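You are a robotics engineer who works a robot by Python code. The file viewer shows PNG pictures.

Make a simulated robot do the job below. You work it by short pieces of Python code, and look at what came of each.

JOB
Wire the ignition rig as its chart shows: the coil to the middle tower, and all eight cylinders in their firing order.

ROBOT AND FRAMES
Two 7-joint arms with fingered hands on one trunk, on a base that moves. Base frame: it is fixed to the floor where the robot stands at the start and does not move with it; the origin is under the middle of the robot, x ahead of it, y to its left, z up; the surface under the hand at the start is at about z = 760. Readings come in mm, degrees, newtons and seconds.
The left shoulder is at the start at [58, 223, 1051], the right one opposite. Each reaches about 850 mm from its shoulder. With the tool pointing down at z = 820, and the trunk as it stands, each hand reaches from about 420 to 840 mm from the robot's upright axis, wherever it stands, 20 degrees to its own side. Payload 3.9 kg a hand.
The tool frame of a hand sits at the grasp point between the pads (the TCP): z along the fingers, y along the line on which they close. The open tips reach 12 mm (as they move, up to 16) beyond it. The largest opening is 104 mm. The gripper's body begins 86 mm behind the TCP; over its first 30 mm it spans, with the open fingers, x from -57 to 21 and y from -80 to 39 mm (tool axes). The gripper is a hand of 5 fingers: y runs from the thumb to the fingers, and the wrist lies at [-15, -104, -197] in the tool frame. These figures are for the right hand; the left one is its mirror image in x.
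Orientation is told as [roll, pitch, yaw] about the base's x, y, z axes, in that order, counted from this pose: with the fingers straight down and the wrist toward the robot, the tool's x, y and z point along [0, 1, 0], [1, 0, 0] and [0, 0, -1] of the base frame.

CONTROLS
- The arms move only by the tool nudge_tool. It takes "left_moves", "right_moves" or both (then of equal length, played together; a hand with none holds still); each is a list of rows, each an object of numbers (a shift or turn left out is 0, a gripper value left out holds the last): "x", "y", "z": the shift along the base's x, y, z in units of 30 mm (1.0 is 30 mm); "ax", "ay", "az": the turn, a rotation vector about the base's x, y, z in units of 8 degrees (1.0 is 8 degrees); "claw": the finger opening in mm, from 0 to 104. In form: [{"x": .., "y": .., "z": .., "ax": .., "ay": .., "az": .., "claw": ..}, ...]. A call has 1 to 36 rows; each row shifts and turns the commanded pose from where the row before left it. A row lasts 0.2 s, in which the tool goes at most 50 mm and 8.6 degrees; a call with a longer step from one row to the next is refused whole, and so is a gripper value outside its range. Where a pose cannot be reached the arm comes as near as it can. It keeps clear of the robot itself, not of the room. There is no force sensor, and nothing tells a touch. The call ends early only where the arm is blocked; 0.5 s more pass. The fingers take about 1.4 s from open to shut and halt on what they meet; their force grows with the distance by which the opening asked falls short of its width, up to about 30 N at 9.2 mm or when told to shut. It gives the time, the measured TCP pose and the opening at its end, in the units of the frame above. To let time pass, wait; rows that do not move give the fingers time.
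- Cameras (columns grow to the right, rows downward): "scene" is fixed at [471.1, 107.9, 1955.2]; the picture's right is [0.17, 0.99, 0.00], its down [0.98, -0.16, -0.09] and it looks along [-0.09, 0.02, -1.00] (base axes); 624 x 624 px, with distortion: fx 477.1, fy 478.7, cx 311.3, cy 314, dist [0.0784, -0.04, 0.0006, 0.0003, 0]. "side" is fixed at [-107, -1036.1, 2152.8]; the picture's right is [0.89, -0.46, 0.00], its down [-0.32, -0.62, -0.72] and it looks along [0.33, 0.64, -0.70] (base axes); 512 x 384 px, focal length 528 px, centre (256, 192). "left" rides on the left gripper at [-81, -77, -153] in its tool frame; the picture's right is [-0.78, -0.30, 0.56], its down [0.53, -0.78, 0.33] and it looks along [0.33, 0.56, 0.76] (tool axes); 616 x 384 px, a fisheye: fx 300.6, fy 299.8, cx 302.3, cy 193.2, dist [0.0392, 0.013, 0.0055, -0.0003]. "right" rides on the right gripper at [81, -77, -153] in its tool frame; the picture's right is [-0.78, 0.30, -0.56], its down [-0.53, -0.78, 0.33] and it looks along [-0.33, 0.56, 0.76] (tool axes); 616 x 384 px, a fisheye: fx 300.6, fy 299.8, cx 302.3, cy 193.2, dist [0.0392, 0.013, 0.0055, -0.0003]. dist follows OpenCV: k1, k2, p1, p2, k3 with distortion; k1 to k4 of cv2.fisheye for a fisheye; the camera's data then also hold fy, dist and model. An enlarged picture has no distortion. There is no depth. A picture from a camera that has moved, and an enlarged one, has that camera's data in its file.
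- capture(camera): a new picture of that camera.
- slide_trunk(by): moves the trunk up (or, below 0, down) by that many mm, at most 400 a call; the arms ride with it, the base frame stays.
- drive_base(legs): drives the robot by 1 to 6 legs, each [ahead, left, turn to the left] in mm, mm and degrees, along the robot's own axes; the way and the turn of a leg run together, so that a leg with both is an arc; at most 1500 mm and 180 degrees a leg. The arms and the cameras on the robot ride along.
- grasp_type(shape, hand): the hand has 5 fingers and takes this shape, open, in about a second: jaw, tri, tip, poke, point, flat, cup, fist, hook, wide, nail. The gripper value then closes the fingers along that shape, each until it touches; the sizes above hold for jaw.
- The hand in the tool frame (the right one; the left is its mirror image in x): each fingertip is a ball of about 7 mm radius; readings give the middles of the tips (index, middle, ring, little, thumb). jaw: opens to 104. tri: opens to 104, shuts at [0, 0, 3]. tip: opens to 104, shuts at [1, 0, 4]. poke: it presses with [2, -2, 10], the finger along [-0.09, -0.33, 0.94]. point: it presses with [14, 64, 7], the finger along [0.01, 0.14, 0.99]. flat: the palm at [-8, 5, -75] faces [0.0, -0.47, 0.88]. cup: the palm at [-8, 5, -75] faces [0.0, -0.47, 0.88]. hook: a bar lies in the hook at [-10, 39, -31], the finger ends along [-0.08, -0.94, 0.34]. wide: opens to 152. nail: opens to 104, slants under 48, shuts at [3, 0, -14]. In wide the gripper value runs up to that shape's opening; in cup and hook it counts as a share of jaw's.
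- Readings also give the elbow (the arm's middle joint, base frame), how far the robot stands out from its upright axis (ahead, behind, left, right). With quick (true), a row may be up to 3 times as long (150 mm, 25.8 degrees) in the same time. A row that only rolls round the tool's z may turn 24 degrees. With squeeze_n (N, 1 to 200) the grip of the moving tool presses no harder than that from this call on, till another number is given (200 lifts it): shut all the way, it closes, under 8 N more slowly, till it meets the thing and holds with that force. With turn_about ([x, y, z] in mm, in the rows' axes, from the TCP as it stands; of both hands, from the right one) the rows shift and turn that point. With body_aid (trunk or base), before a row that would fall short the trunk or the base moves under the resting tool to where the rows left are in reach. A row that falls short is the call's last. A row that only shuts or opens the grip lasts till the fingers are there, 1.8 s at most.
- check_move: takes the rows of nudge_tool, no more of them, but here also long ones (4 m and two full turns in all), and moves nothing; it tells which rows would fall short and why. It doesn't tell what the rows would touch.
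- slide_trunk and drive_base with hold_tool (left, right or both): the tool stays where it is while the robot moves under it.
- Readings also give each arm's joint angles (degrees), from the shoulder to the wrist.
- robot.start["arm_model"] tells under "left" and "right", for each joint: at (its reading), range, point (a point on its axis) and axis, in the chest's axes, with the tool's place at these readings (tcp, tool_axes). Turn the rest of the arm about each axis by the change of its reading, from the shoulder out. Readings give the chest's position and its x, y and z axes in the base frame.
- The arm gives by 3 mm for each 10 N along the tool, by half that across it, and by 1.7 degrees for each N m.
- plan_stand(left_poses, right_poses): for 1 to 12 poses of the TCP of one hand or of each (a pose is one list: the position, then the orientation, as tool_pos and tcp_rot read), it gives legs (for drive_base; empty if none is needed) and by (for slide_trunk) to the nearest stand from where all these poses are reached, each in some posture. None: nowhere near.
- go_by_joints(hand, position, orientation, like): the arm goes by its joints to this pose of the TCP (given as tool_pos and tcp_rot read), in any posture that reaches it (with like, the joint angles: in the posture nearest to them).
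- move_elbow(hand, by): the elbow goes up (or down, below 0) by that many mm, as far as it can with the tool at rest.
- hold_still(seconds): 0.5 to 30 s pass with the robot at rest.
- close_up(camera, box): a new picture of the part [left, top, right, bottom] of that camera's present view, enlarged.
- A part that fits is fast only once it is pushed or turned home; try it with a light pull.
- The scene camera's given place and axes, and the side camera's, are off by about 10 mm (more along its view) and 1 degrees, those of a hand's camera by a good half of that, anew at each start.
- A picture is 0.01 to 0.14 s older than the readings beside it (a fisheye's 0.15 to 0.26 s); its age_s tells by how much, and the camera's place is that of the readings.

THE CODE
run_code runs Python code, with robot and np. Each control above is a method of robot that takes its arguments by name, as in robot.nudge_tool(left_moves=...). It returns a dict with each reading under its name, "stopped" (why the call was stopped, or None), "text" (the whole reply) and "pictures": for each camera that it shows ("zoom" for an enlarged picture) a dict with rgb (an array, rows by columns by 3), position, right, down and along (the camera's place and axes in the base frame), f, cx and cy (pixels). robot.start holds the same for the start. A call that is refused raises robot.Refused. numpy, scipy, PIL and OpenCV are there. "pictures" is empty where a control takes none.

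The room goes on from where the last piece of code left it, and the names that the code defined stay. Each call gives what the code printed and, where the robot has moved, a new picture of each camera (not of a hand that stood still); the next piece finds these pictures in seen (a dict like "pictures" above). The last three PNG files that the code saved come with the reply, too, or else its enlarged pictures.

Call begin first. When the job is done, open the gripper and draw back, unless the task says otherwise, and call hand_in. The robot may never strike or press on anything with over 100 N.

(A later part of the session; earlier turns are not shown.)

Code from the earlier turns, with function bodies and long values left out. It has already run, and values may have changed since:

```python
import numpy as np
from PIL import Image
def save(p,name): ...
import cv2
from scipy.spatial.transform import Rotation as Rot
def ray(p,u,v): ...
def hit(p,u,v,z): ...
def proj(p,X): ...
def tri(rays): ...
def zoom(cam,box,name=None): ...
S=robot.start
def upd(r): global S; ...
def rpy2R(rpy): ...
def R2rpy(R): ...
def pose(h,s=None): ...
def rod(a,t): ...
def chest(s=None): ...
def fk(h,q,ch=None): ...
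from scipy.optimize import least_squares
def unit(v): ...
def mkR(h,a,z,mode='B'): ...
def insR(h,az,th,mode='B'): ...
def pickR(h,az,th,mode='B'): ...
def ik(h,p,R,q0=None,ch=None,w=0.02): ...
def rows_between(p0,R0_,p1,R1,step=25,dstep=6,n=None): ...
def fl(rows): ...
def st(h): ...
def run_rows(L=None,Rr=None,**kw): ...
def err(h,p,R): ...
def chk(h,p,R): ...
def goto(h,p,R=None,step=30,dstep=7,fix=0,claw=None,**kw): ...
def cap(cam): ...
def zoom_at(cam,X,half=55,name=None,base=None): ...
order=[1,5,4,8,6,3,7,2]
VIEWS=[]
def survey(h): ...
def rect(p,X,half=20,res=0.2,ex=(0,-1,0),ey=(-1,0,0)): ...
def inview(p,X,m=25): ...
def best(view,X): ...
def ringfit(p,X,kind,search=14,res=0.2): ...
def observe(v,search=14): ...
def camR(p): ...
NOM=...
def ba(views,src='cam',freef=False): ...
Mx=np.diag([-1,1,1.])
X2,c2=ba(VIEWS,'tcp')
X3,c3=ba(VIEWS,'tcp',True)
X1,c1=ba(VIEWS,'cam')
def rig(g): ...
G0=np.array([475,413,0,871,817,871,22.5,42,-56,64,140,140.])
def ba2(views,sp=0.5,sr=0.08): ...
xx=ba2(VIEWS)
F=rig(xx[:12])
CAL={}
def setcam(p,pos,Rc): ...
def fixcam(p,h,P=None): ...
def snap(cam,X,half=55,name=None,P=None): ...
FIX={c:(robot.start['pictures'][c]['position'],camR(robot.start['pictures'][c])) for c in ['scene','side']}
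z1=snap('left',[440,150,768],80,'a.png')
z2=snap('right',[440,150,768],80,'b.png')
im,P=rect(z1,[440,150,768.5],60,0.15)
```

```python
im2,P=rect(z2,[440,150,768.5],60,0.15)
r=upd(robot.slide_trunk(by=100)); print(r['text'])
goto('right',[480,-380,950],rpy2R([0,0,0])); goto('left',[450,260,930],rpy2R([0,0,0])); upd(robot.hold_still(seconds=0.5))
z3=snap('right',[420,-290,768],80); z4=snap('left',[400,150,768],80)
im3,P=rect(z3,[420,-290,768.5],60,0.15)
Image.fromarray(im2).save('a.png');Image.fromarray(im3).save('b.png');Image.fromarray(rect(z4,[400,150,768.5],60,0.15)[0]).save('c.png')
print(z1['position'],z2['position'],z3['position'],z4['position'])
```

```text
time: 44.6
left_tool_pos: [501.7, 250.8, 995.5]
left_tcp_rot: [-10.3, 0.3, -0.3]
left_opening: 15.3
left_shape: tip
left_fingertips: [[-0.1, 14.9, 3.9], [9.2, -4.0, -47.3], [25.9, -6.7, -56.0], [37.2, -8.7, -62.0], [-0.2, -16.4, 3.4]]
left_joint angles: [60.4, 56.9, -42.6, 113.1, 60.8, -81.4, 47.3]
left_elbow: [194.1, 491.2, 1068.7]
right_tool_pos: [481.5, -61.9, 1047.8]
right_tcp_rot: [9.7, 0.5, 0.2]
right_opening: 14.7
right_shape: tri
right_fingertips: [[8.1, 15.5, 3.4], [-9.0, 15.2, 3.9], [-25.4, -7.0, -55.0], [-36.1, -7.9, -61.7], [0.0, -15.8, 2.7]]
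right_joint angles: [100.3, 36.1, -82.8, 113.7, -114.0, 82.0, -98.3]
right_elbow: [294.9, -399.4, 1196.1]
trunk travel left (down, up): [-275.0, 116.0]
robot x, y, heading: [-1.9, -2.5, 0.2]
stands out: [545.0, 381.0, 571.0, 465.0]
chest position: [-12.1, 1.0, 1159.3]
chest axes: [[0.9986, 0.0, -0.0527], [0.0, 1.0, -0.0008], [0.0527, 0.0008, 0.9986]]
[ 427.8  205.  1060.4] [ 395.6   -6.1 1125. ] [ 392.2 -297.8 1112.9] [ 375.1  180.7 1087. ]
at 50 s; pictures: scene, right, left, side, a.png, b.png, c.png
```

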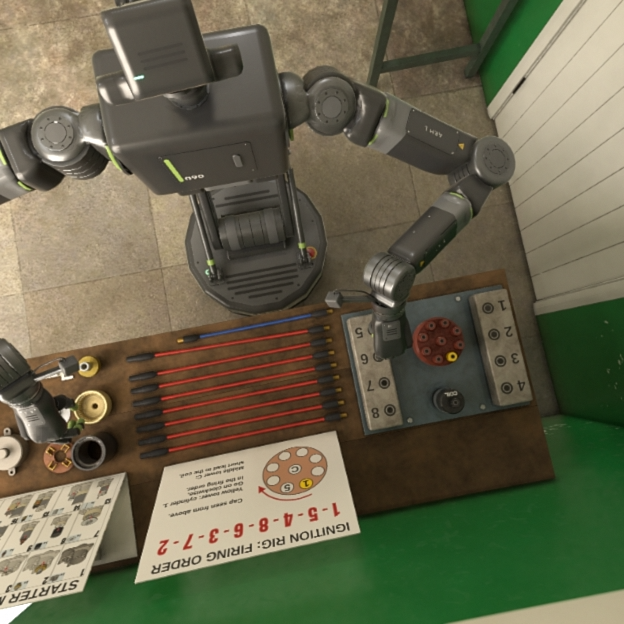

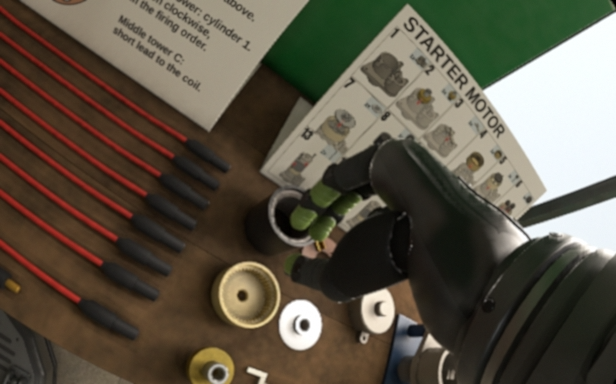

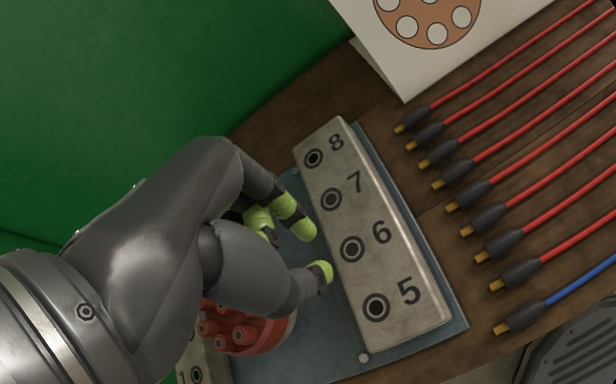

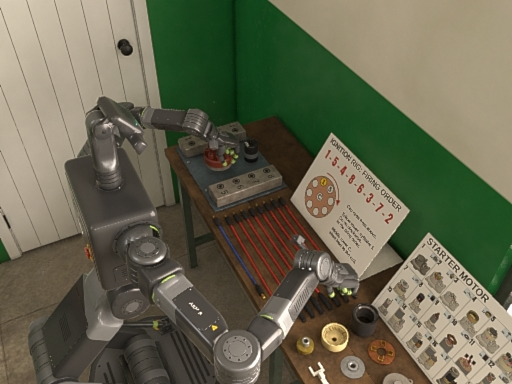

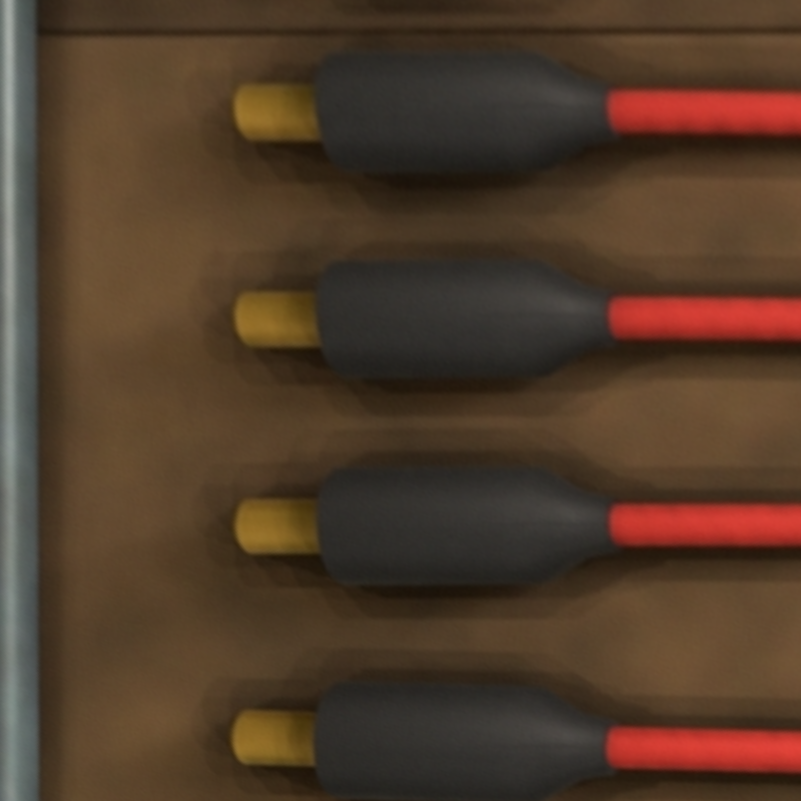

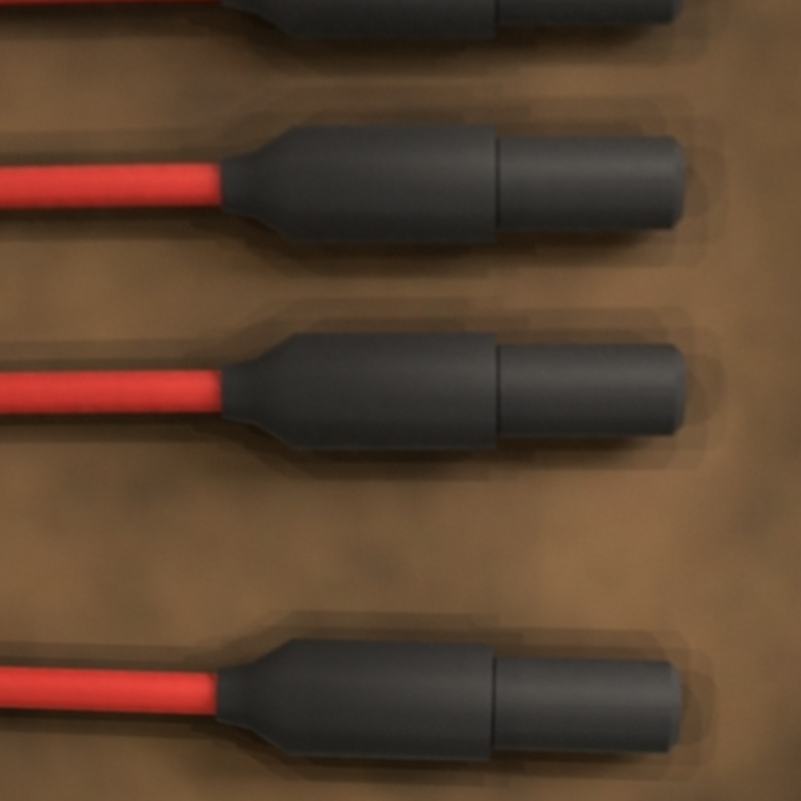

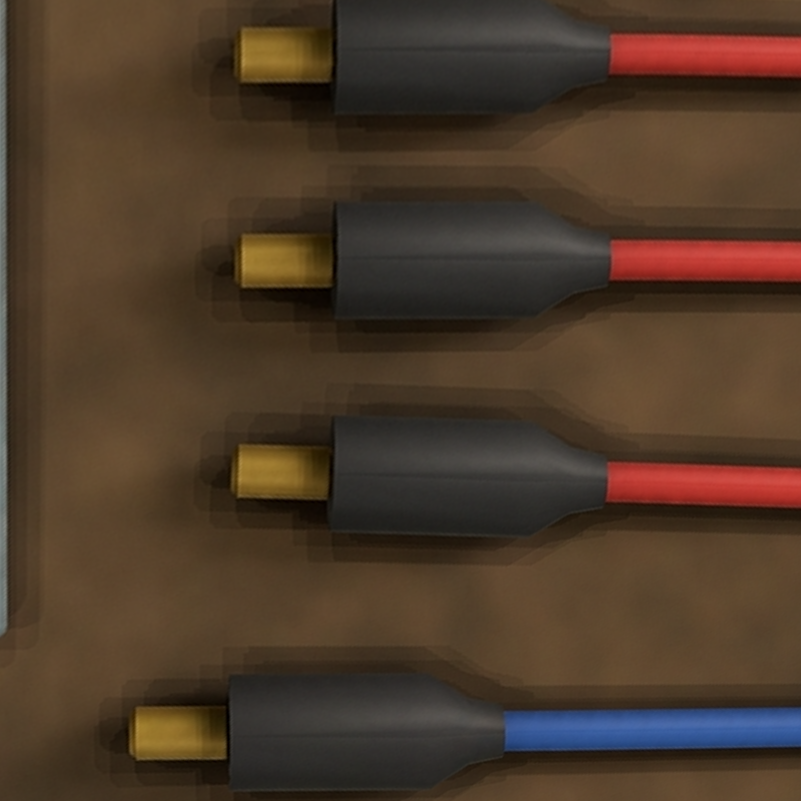

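```python
upd(robot.grasp_type(shape='tip',hand='right'))
TH=55
Rp=pickR('left',90,TH); p=np.array([350,157,830.])
print(chk('left',p,Rp))
print(ik('left',np.array([350,157,769.]),Rp))
goto('left',[380,170,900],Rp,claw=28); goto('left',p,Rp,fix=2); st('left')
print(S['left_fingertips'])
upd(robot.hold_still(seconds=0.5))
z=snap('left',[350,157,775],70,'a.png')
im,P=rect(z,[350,157,769],40,0.1); Image.fromarray(im).save('b.png')
```

```text
every row is in reach
left fingertips at the last pose, as now bent (base frame): [[365.0, 160.0, 825.0], [346.0, 138.0, 872.0], [343.0, 146.0, 888.0], [342.0, 152.0, 900.0], [334.0, 159.0, 826.0]]
(array([  25.3,   23.5,  -65.4,  119.3,  -20.3, -115. ,   41.9]), np.float64(0.04321506578269578))
left [350.9 157.2 829.9] [34.7  0.1  0.4] open 26.8 q [89.7, 19.6, -121.9, 127.2, 43.3, -109.7, 102.7] elb [337.2, 313.8, 1131.6]
[[-0.8, 20.5, 3.7], [9.2, -4.0, -47.3], [25.9, -6.7, -56.0], [37.2, -8.7, -62.0], [0.0, -21.6, 2.2]]
at 57 s; pictures: scene, right, left, side, a.png, b.png
```

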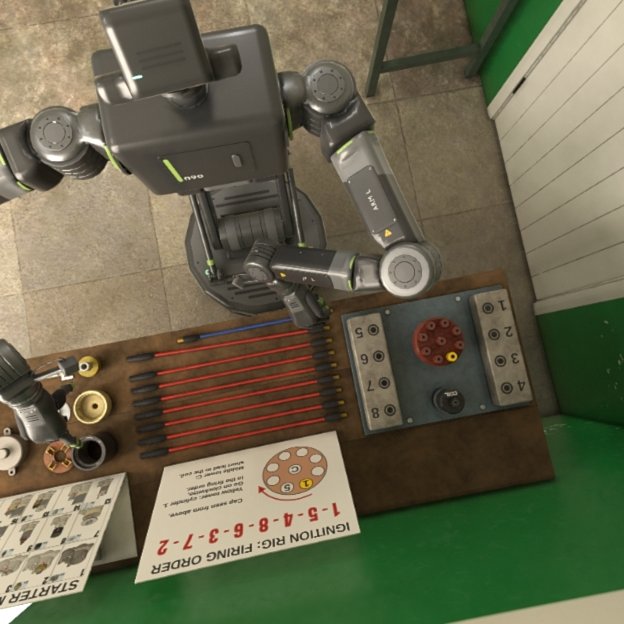

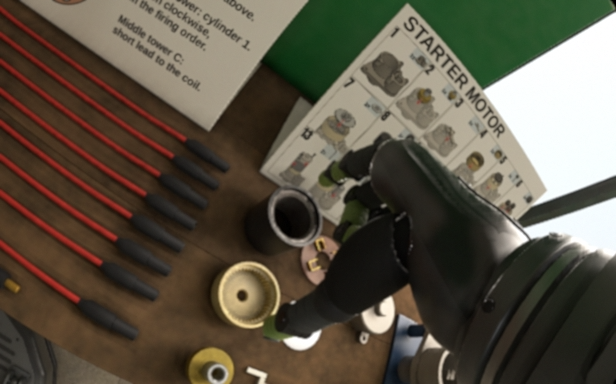

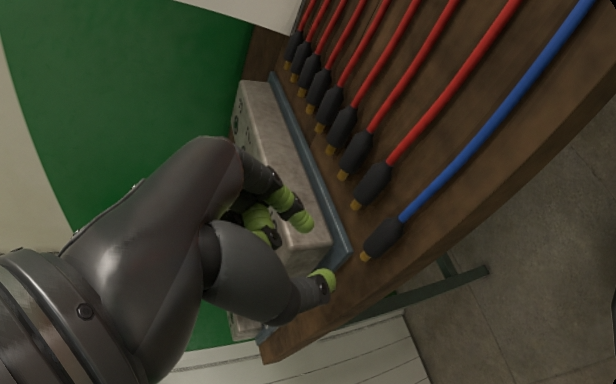

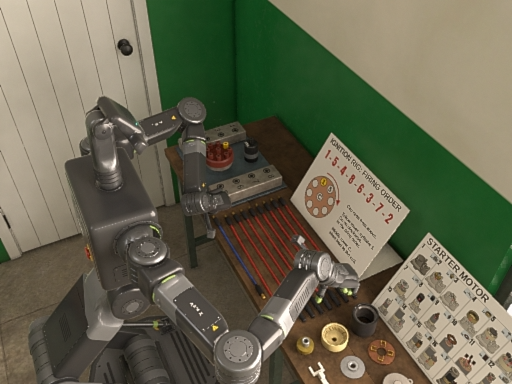

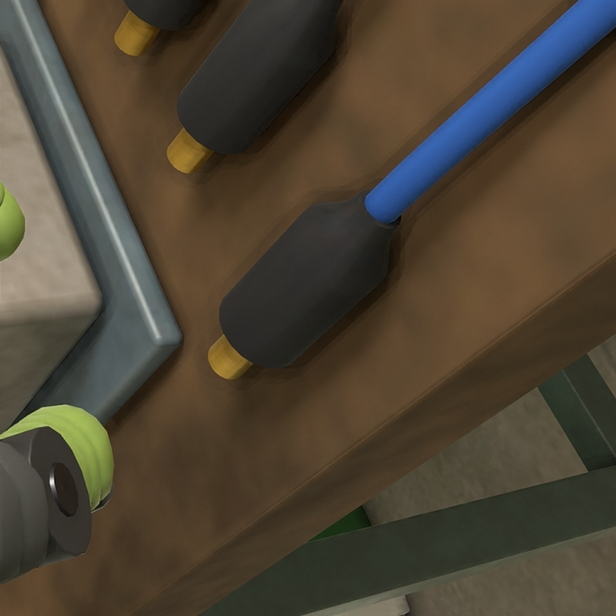

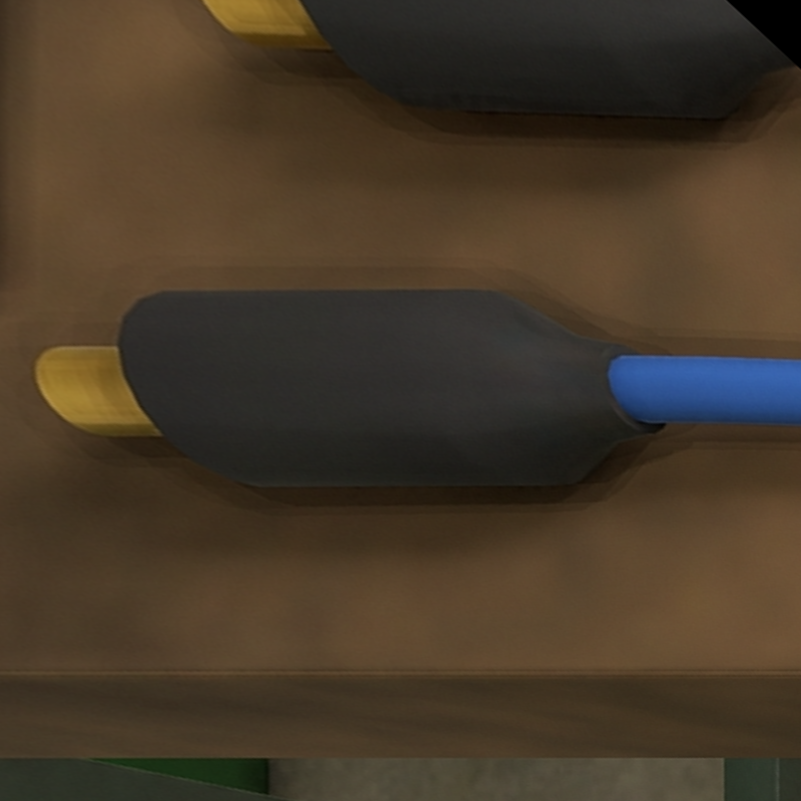

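```python
goto('left',[350.8,156,785],Rp,step=12,fix=1); st('left')
goto('left',[350.8,156,771.5],Rp,step=5); st('left'); print(S['left_fingertips'])
goto('right',[420,-40,900],rpy2R([15,0,0])); st('right')
upd(robot.hold_still(seconds=0.5)); st('left')
z=snap('left',[350,157,772],60,'a.png'); z=snap('right',[350,157,772],50,'b.png')
```

```text
left [349.3 155.4 785.6] [34.8 -0.3 -0.2] open 26.8 q [85.2, 17.2, -126.3, 122.2, 38.4, -107.1, 104.8] elb [336.5, 304.9, 1101.9]
left [351.8 156.3 773.8] [35.1  0.3  0. ] open 26.7 q [83.9, 16.9, -127.0, 120.0, 37.4, -105.9, 104.3] elb [337.9, 302.3, 1094.2]
[[0.9, 20.1, 3.8], [9.2, -4.0, -47.3], [25.9, -6.7, -56.0], [37.2, -8.7, -62.0], [0.0, -21.6, 2.2]]
right [419.9 -39.5 902.7] [14.9  0.4 -0.2] open 90.0 q [79.4, 37.2, -89.4, 126.4, -140.7, 78.0, -81.6] elb [292.1, -406.5, 1094.6]
left [350.5 157.  771.8] [35.2  0.4  0. ] open 28.3 q [83.8, 16.9, -127.1, 120.0, 37.4, -105.8, 104.3] elb [337.9, 302.3, 1094.2]
at 66 s; pictures: scene, right, left, side, a.png, b.png
```

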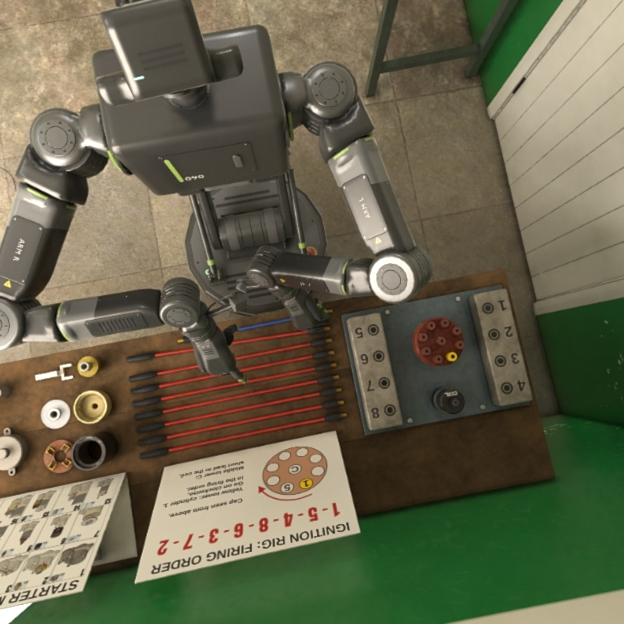

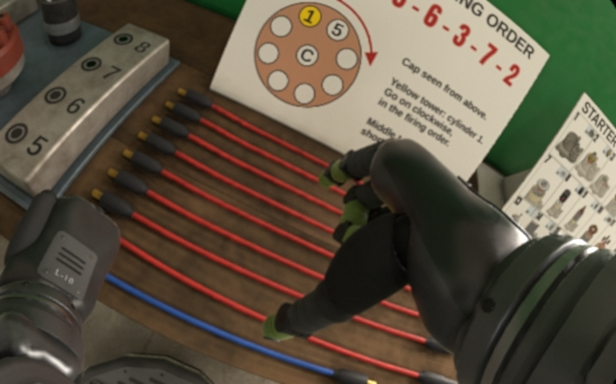

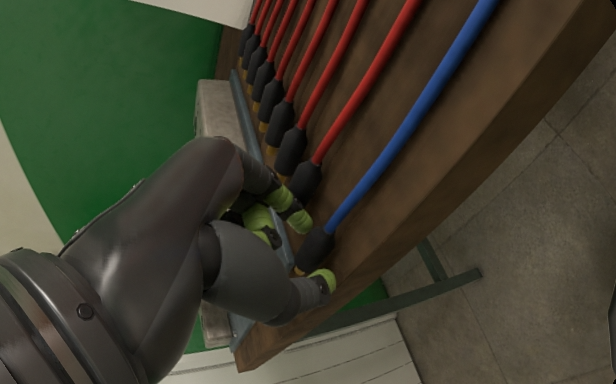

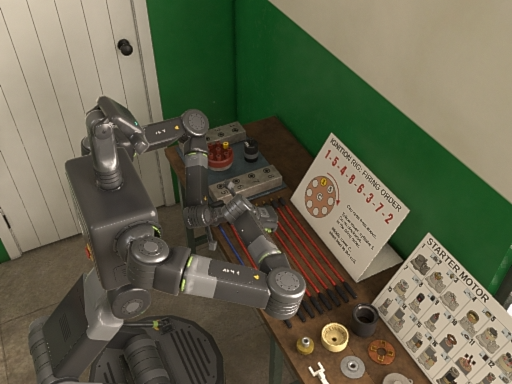

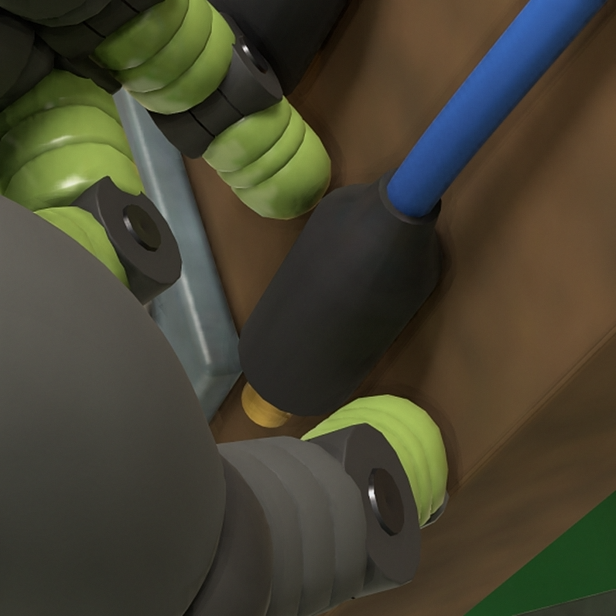

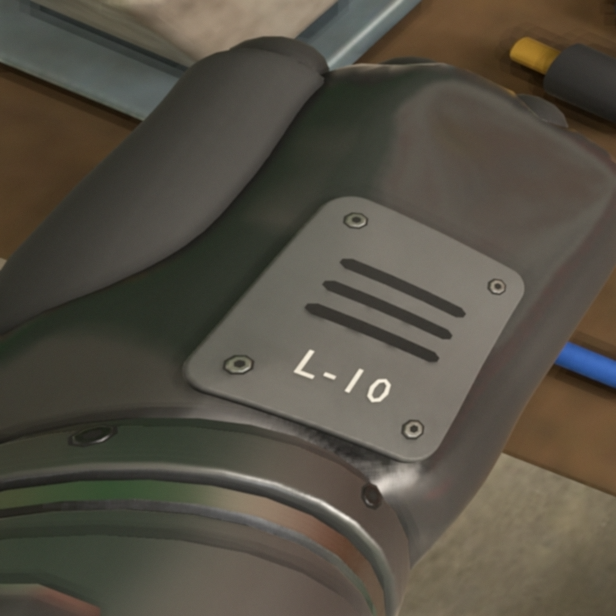

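```python
CMD={h:pose(h) for h in ['left','right']}
def sync(h=None):
    for k in ([h] if h else ['left','right']): CMD[k]=pose(k)
def dev(h):
    e,er=err(h,*CMD[h]); return -e,-er
def mv(L=None,R=None,step=30,dstep=7,n=None,clawL=None,clawR=None,**kw):
    tg={}
    for h,t in (('left',L),('right',R)):
        if t is not None:
            p,Rm=t; tg[h]=(CMD[h][0] if p is None else np.array(p,float),CMD[h][1] if Rm is None else Rm)
    if n is None: n=max(len(rows_between(*CMD[h],*tg[h],step,dstep)) for h in tg)
    rw={h:rows_between(*CMD[h],*tg[h],n=n) for h in tg}
    if clawL is not None: rw['left'][0]['claw']=clawL
    if clawR is not None: rw['right'][0]['claw']=clawR
    r=run_rows(L=rw.get('left'),Rr=rw.get('right'),**kw)
    for h in tg:
        CMD[h]=tg[h]; e,er=dev(h)
        if r.get('stopped') or np.linalg.norm(e)>6 or np.linalg.norm(er)>2:
            print('!!',h,'dev',e,er,r['text'][:300]); 
            if r.get('stopped') or np.linalg.norm(e)>10: sync(h)
    return r
def go(h,p=None,R=None,claw=None,**kw):
    return mv(**({'L':(p,R),'clawL':claw} if h=='left' else {'R':(p,R),'clawR':claw}),**kw)
def rel(h,d,**kw): return go(h,CMD[h][0]+np.array(d,float),**kw)
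def claw(h,o,wait=2,**kw):
    r=upd(robot.nudge_tool(**{h+'_moves':[{'claw':float(o)}]+[{'x':0.}]*wait},**kw)); print(h,'opening',S[h+'_opening'],S[h+'_fingertips'][0],S[h+'_fingertips'][4]); return r
def st(h):
    e,er=dev(h); print(h,'cmd',CMD[h][0],R2rpy(CMD[h][1]),'dev',e,er,'open',S[h+'_opening'],'tips',S[h+'_fingertips'][0],S[h+'_fingertips'][4],'q',np.round(S[h+'_joint angles']).astype(int).tolist(),'elb',np.round(S[h+'_elbow']).astype(int).tolist())
go('right',[430,-200,920],rpy2R([10,0,0]),claw=28)
claw('left',0); st('left')
z=snap('left',CMD['left'][0],50,'a.png')
rel('left',[0,0,40],step=8); st('left')
upd(robot.hold_still(seconds=0.5))
z=snap('left',CMD['left'][0],50,'b.png'); zoom('side',[180,170,300,260],'c.png')
```

```text
left opening 10.0 [-1.6, 13.0, 3.3] [1.0, -11.9, 2.3]
left cmd [350.5 157.  771.8] [35.2  0.4  0. ] dev [-0.1 -0.6  0.1] [-0. -0. -0.] open 10.0 tips [-1.6, 13.0, 3.3] [1.0, -11.9, 2.3] q [84, 17, -127, 120, 37, -106, 104] elb [338, 304, 1097]
left cmd [350.5 157.  811.8] [35.2  0.4  0. ] dev [ 1.7 -0.6 -0.5] [-0.  -0.1 -0.1] open 9.9 tips [-1.6, 13.0, 3.3] [-0.2, -11.6, 1.2] q [88, 18, -124, 125, 42, -108, 103] elb [339, 308, 1122]
at 74 s; pictures: scene, right, left, side, a.png, b.png, c.png
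```

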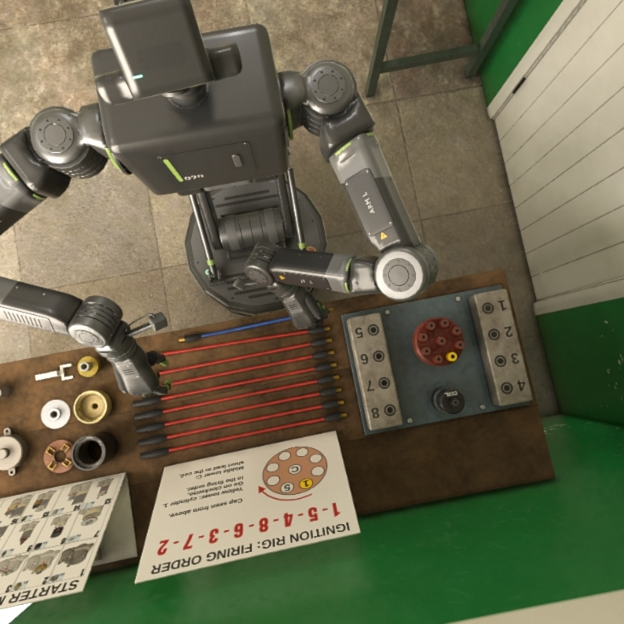

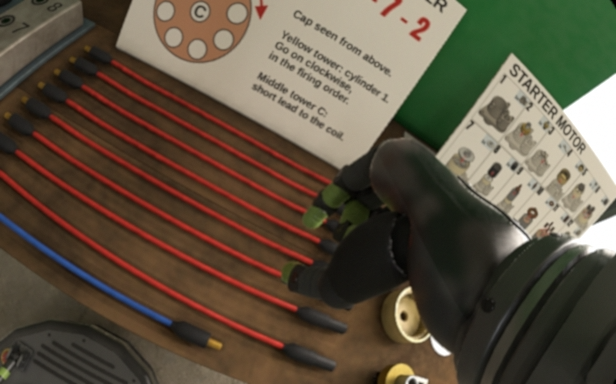

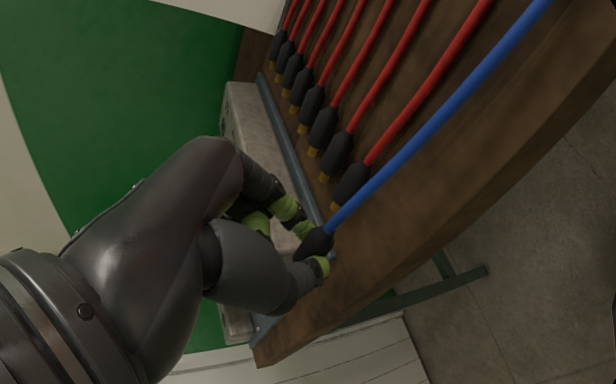

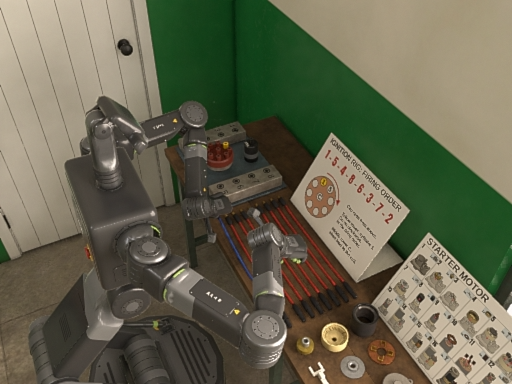

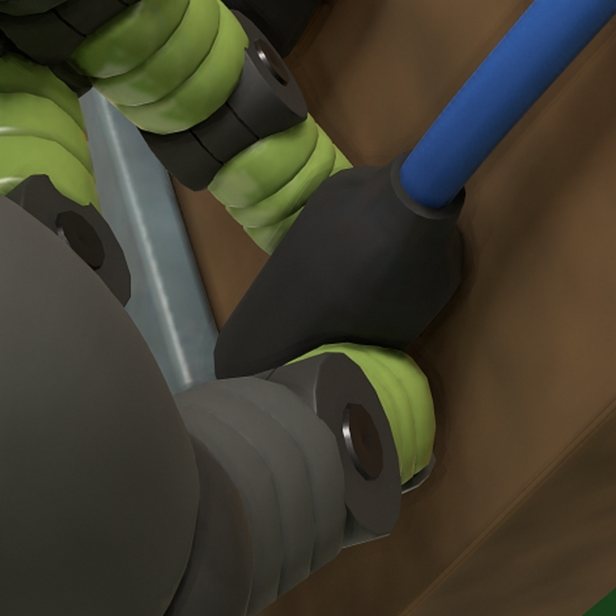

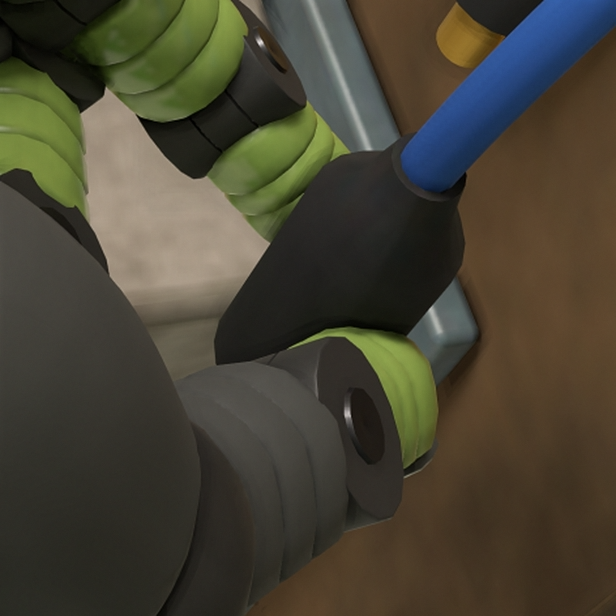

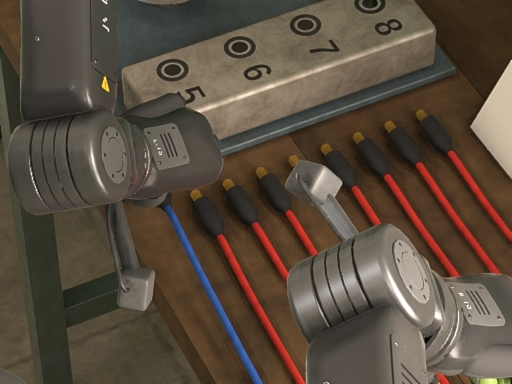

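```python
Ri=insR('left',-90,TH)
go('right',[450,-260,900],rpy2R([25,0,0]))
go('left',[365,110,860],rpy2R([-10,0,0]),step=15,dstep=5); st('left')
go('left',[375,50,880],Ri,step=15,dstep=5); st('left')
upd(robot.hold_still(seconds=1))
z=snap('left',CMD['left'][0],50,'a.png'); z=snap('right',CMD['left'][0],40,'b.png'); zoom('side',[180,170,300,300],'c.png')
```

```text
left cmd [365. 110. 860.] [-10.   0.   0.] dev [-0.   1.5  1.3] [-0.1 -0.2 -0.2] open 10.0 tips [-1.6, 13.0, 3.3] [-2.3, -12.1, 3.2] q [90, 47, -113, 138, 29, -72, 109] elb [260, 451, 1139]
left cmd [375.  50. 880.] [-55.   0.   0.] dev [ 0.1 -0.2  0.8] [-0.4  0.1  0.1] open 9.3 tips [-2.2, 12.6, 3.9] [4.8, -11.1, 1.6] q [65, 60, -98, 130, -3, -29, 138] elb [184, 499, 1070]
at 83 s; pictures: scene, right, left, side, a.png, b.png, c.png
```

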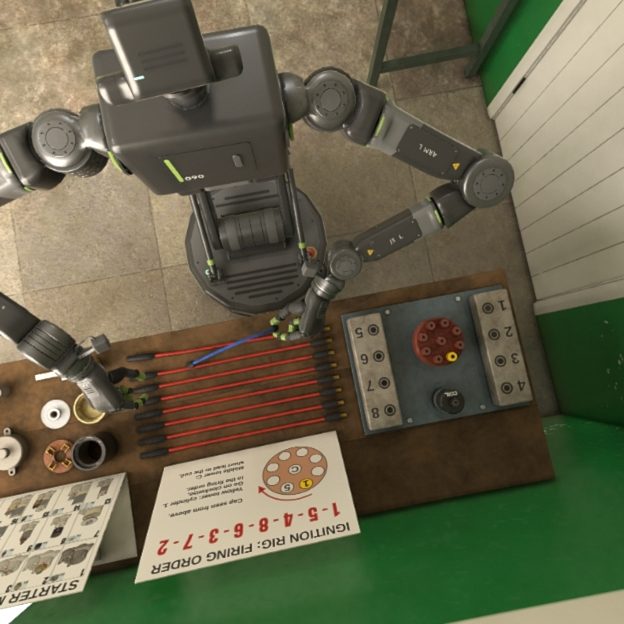

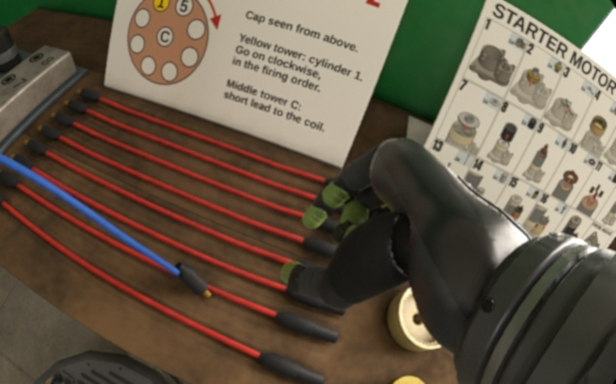

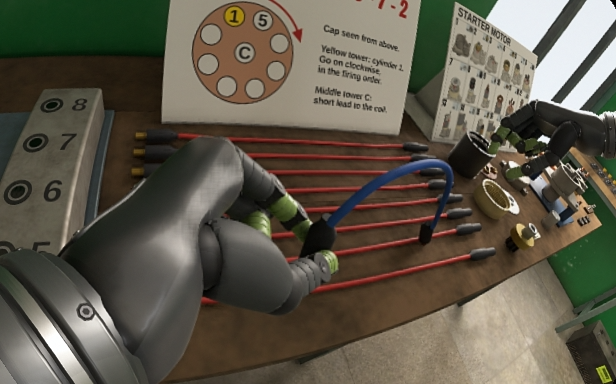

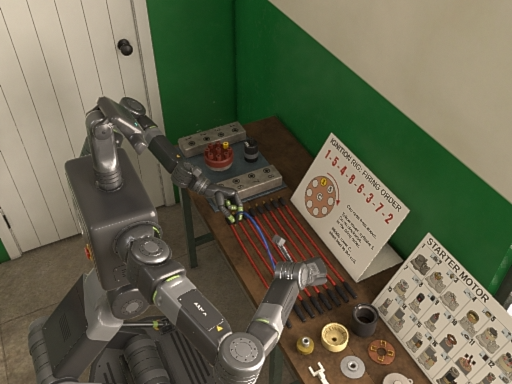

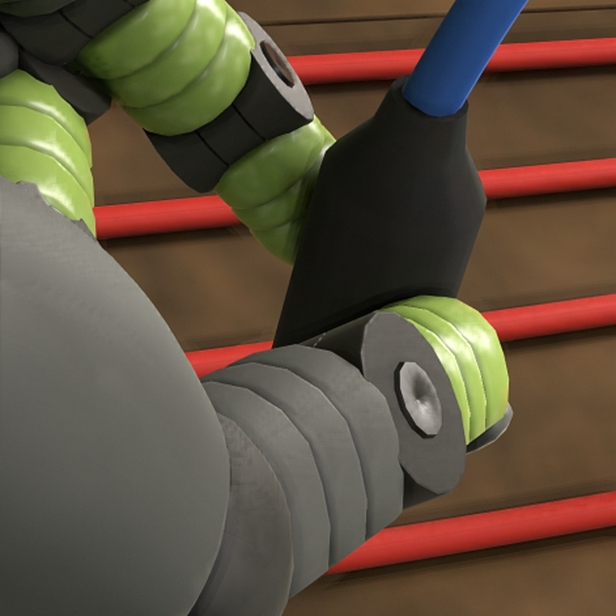

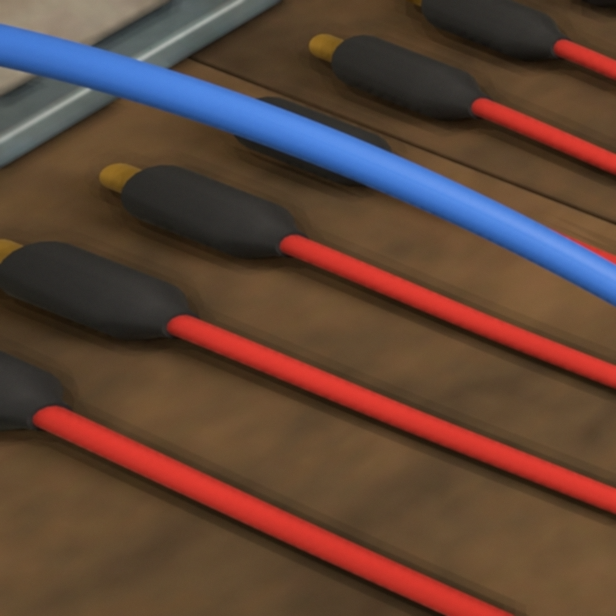

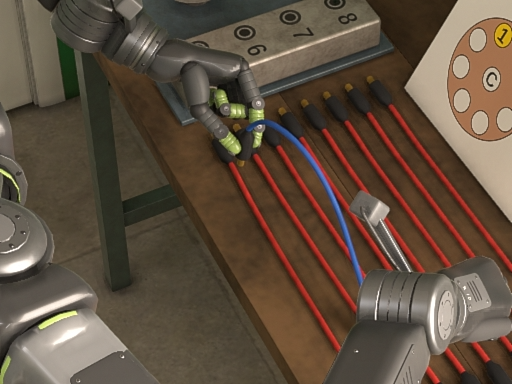

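```python
za=snap('left',CMD['left'][0],50)
upd(robot.hold_still(seconds=5)); st('left')
zb=snap('left',CMD['left'][0],50)
Image.fromarray(np.hstack([za['rgb'],zb['rgb']])).save('a.png')
bl=fixcam(cap('left'),'left'); br=fixcam(cap('right'),'right')
print(tri([ray(bl,423,244),ray(br,209,296)]),tri([ray(bl,432,226),ray(br,179,270)]))
X=tri([ray(bl,428,234),ray(br,193,281)])[0]
z=snap('left',X,40,'b.png'); z=snap('right',X,40,'c.png')
```

```text
left cmd [375.  50. 880.] [-55.   0.   0.] dev [-0.  -0.4  1.1] [-0.4  0.2  0.1] open 10.4 tips [-0.5, 11.9, 2.3] [-1.9, -13.4, 2.9] q [65, 60, -98, 130, -3, -29, 138] elb [184, 499, 1070]
(array([ 416.6, -190. ,  759.6]), [0.6, 0.6]) (array([ 418. , -163.3,  809.5]), [1.33, 1.33])
at 90 s; pictures: scene, side, a.png, b.png, c.png
```

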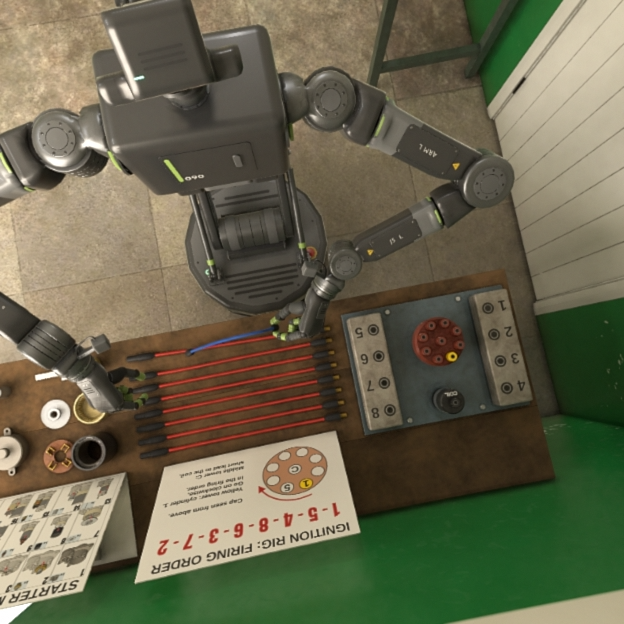

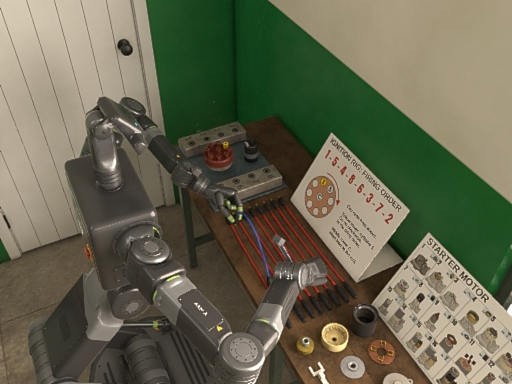

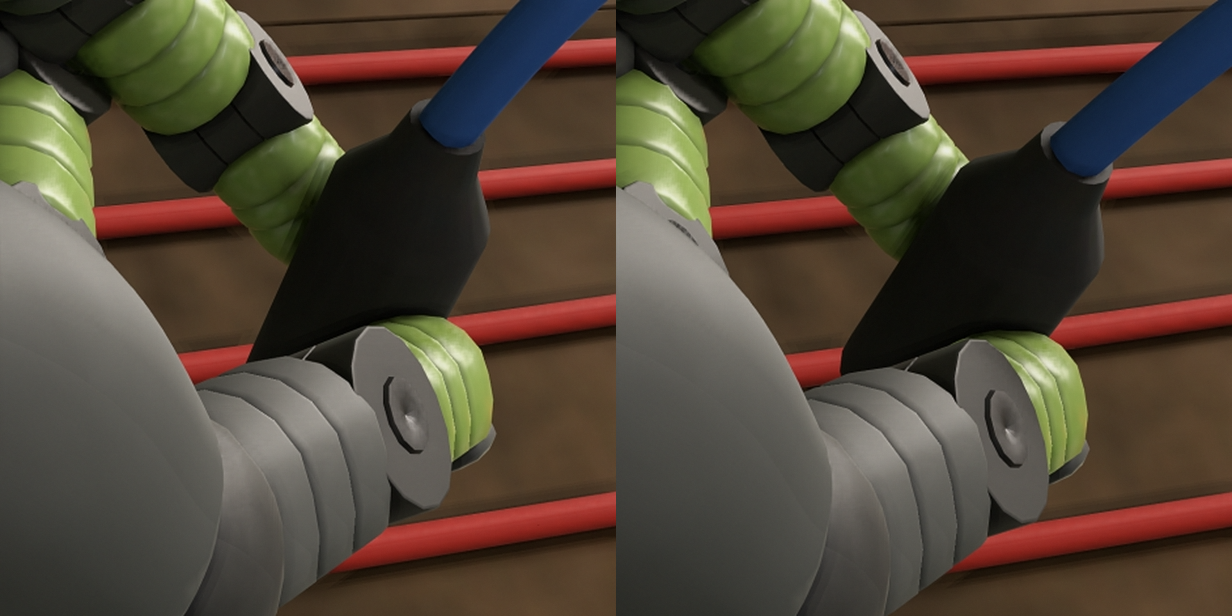

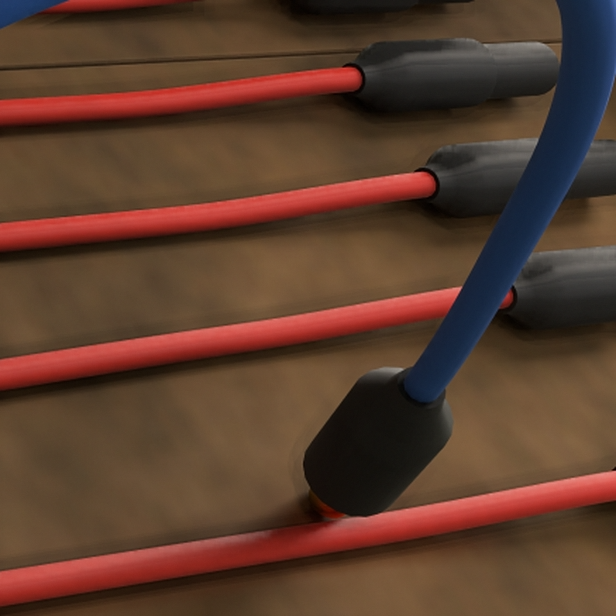

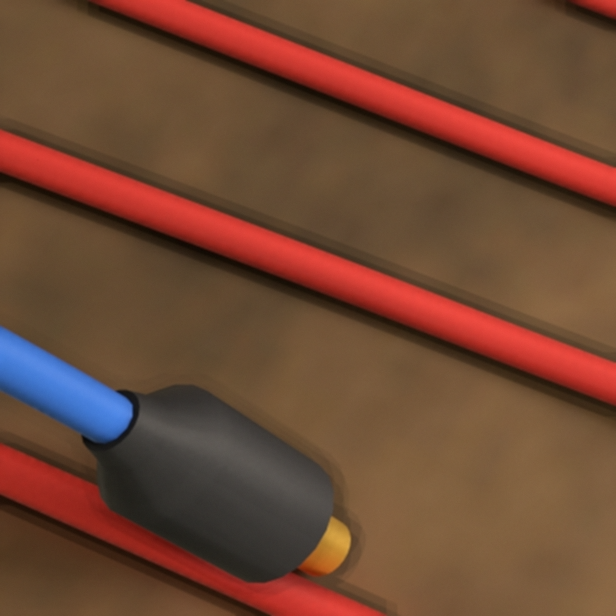

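```python
ims=[]
for i in range(12):
    r=upd(robot.hold_still(seconds=0.5)); print(r['time'],S['left_opening'],S['left_fingertips'][0],S['left_fingertips'][4])
    ims.append(cv2.resize(zoom('left',[265,190,365,290])['rgb'],(308,308)))
Image.fromarray(np.vstack([np.hstack(ims[i:i+4]) for i in (0,4,8)])).save('a.png')
```

```text
91.0 10.2 [-0.8, 12.2, 3.3] [5.5, -11.9, 1.9]
91.6 10.2 [-1.5, 11.5, 4.8] [5.5, -11.9, 1.9]
92.2 10.2 [-1.4, 11.5, 2.7] [-6.0, -12.3, 3.0]
92.9 10.2 [-1.4, 11.5, 2.7] [-4.7, -12.2, 2.8]
93.6 10.4 [-1.4, 11.5, 2.7] [-0.3, -12.3, 3.3]
94.2 10.2 [-1.4, 11.5, 2.7] [3.2, -11.7, 1.8]
94.9 10.2 [-1.4, 11.5, 2.7] [3.8, -11.9, 2.3]
95.5 10.2 [-1.4, 11.5, 2.7] [3.1, -11.2, 2.0]
96.2 10.6 [-1.4, 11.5, 2.7] [-5.2, -11.6, 2.8]
96.8 10.4 [-1.4, 11.5, 2.7] [-4.3, -13.0, 3.6]
97.4 10.3 [-1.4, 11.5, 2.7] [0.6, -12.8, 3.3]
98.1 9.9 [-1.4, 11.5, 2.7] [3.4, -12.6, 2.5]
at 98 s; pictures: scene, side, a.png
```

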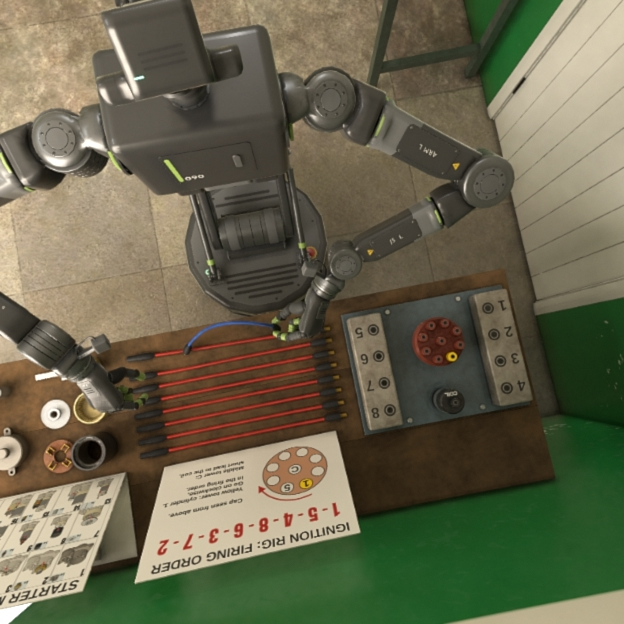

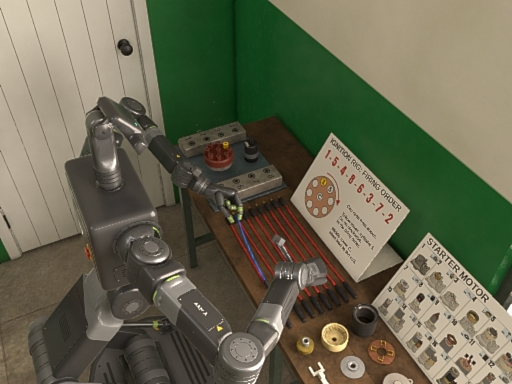

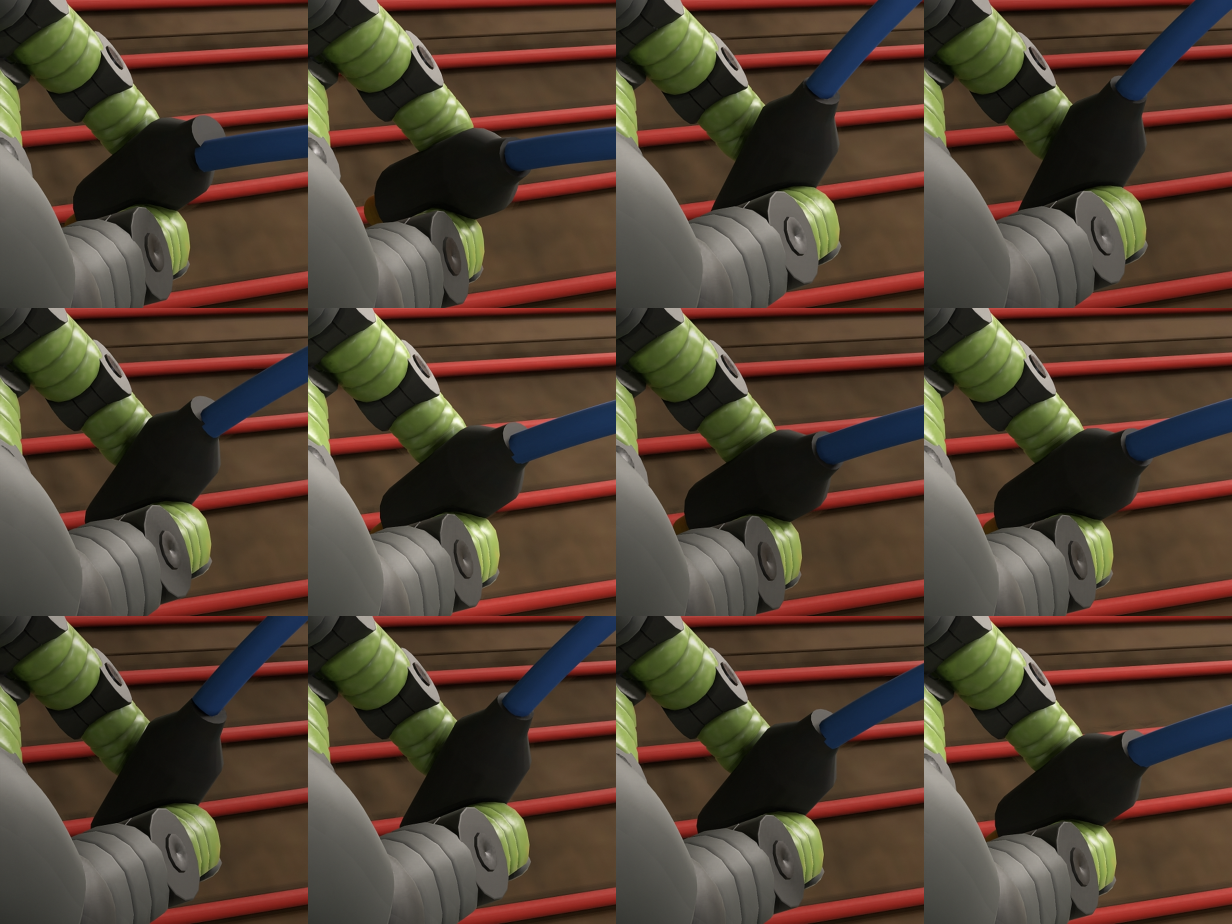

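```python
def watch(h,n=8,dt=0.5,name='a.png'):
    ims=[]; box=[265,190,365,290] if h=='left' else [240,190,340,290]
    for i in range(n):
        r=upd(robot.hold_still(seconds=dt)); print(r['time'],S[h+'_opening'],S[h+'_fingertips'][0],S[h+'_fingertips'][1],S[h+'_fingertips'][4])
        ims.append(cv2.resize(zoom(h,box)['rgb'],(308,308)))
    Image.fromarray(np.vstack([np.hstack(ims[i:i+4]) for i in range(0,n,4)])).save(name)
claw('left',0,squeeze_n=12)
watch('left',12)
```

```text
left opening 12.1 [-3.9, 11.7, 4.2] [-1.3, -14.1, 3.7]
101.0 12.4 [-0.5, 12.0, 3.9] [7.7, -1.7, -59.7] [-0.2, -15.3, 3.6]
101.6 12.5 [-0.5, 12.0, 3.9] [7.7, -1.7, -59.7] [-0.2, -15.3, 3.6]
102.3 12.5 [-0.5, 12.0, 3.9] [7.7, -1.7, -59.7] [-0.2, -15.3, 3.6]
102.8 12.4 [-0.5, 12.0, 3.9] [7.7, -1.7, -59.7] [-0.2, -15.3, 3.6]
103.5 12.3 [-0.5, 12.0, 3.9] [7.7, -1.7, -59.7] [-1.4, -14.1, 3.3]
104.2 12.4 [-0.5, 12.0, 3.9] [7.7, -1.7, -59.7] [-1.4, -14.1, 3.3]
104.8 12.4 [-0.5, 12.0, 3.9] [7.7, -1.7, -59.7] [-1.4, -14.1, 3.3]
105.5 12.4 [-0.5, 12.0, 3.9] [7.7, -1.7, -59.7] [-1.4, -14.1, 3.3]
106.2 12.5 [-0.5, 12.0, 3.9] [7.7, -1.7, -59.7] [0.0, -13.6, 3.0]
106.8 12.4 [-0.5, 12.0, 3.9] [7.7, -1.7, -59.7] [1.5, -14.2, 3.0]
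107.5 12.4 [-0.5, 12.0, 3.9] [7.7, -1.7, -59.7] [1.5, -14.2, 3.0]
108.1 12.4 [-0.5, 12.0, 3.9] [7.7, -1.7, -59.7] [1.5, -14.2, 3.0]
at 108 s; pictures: scene, side, a.png
```

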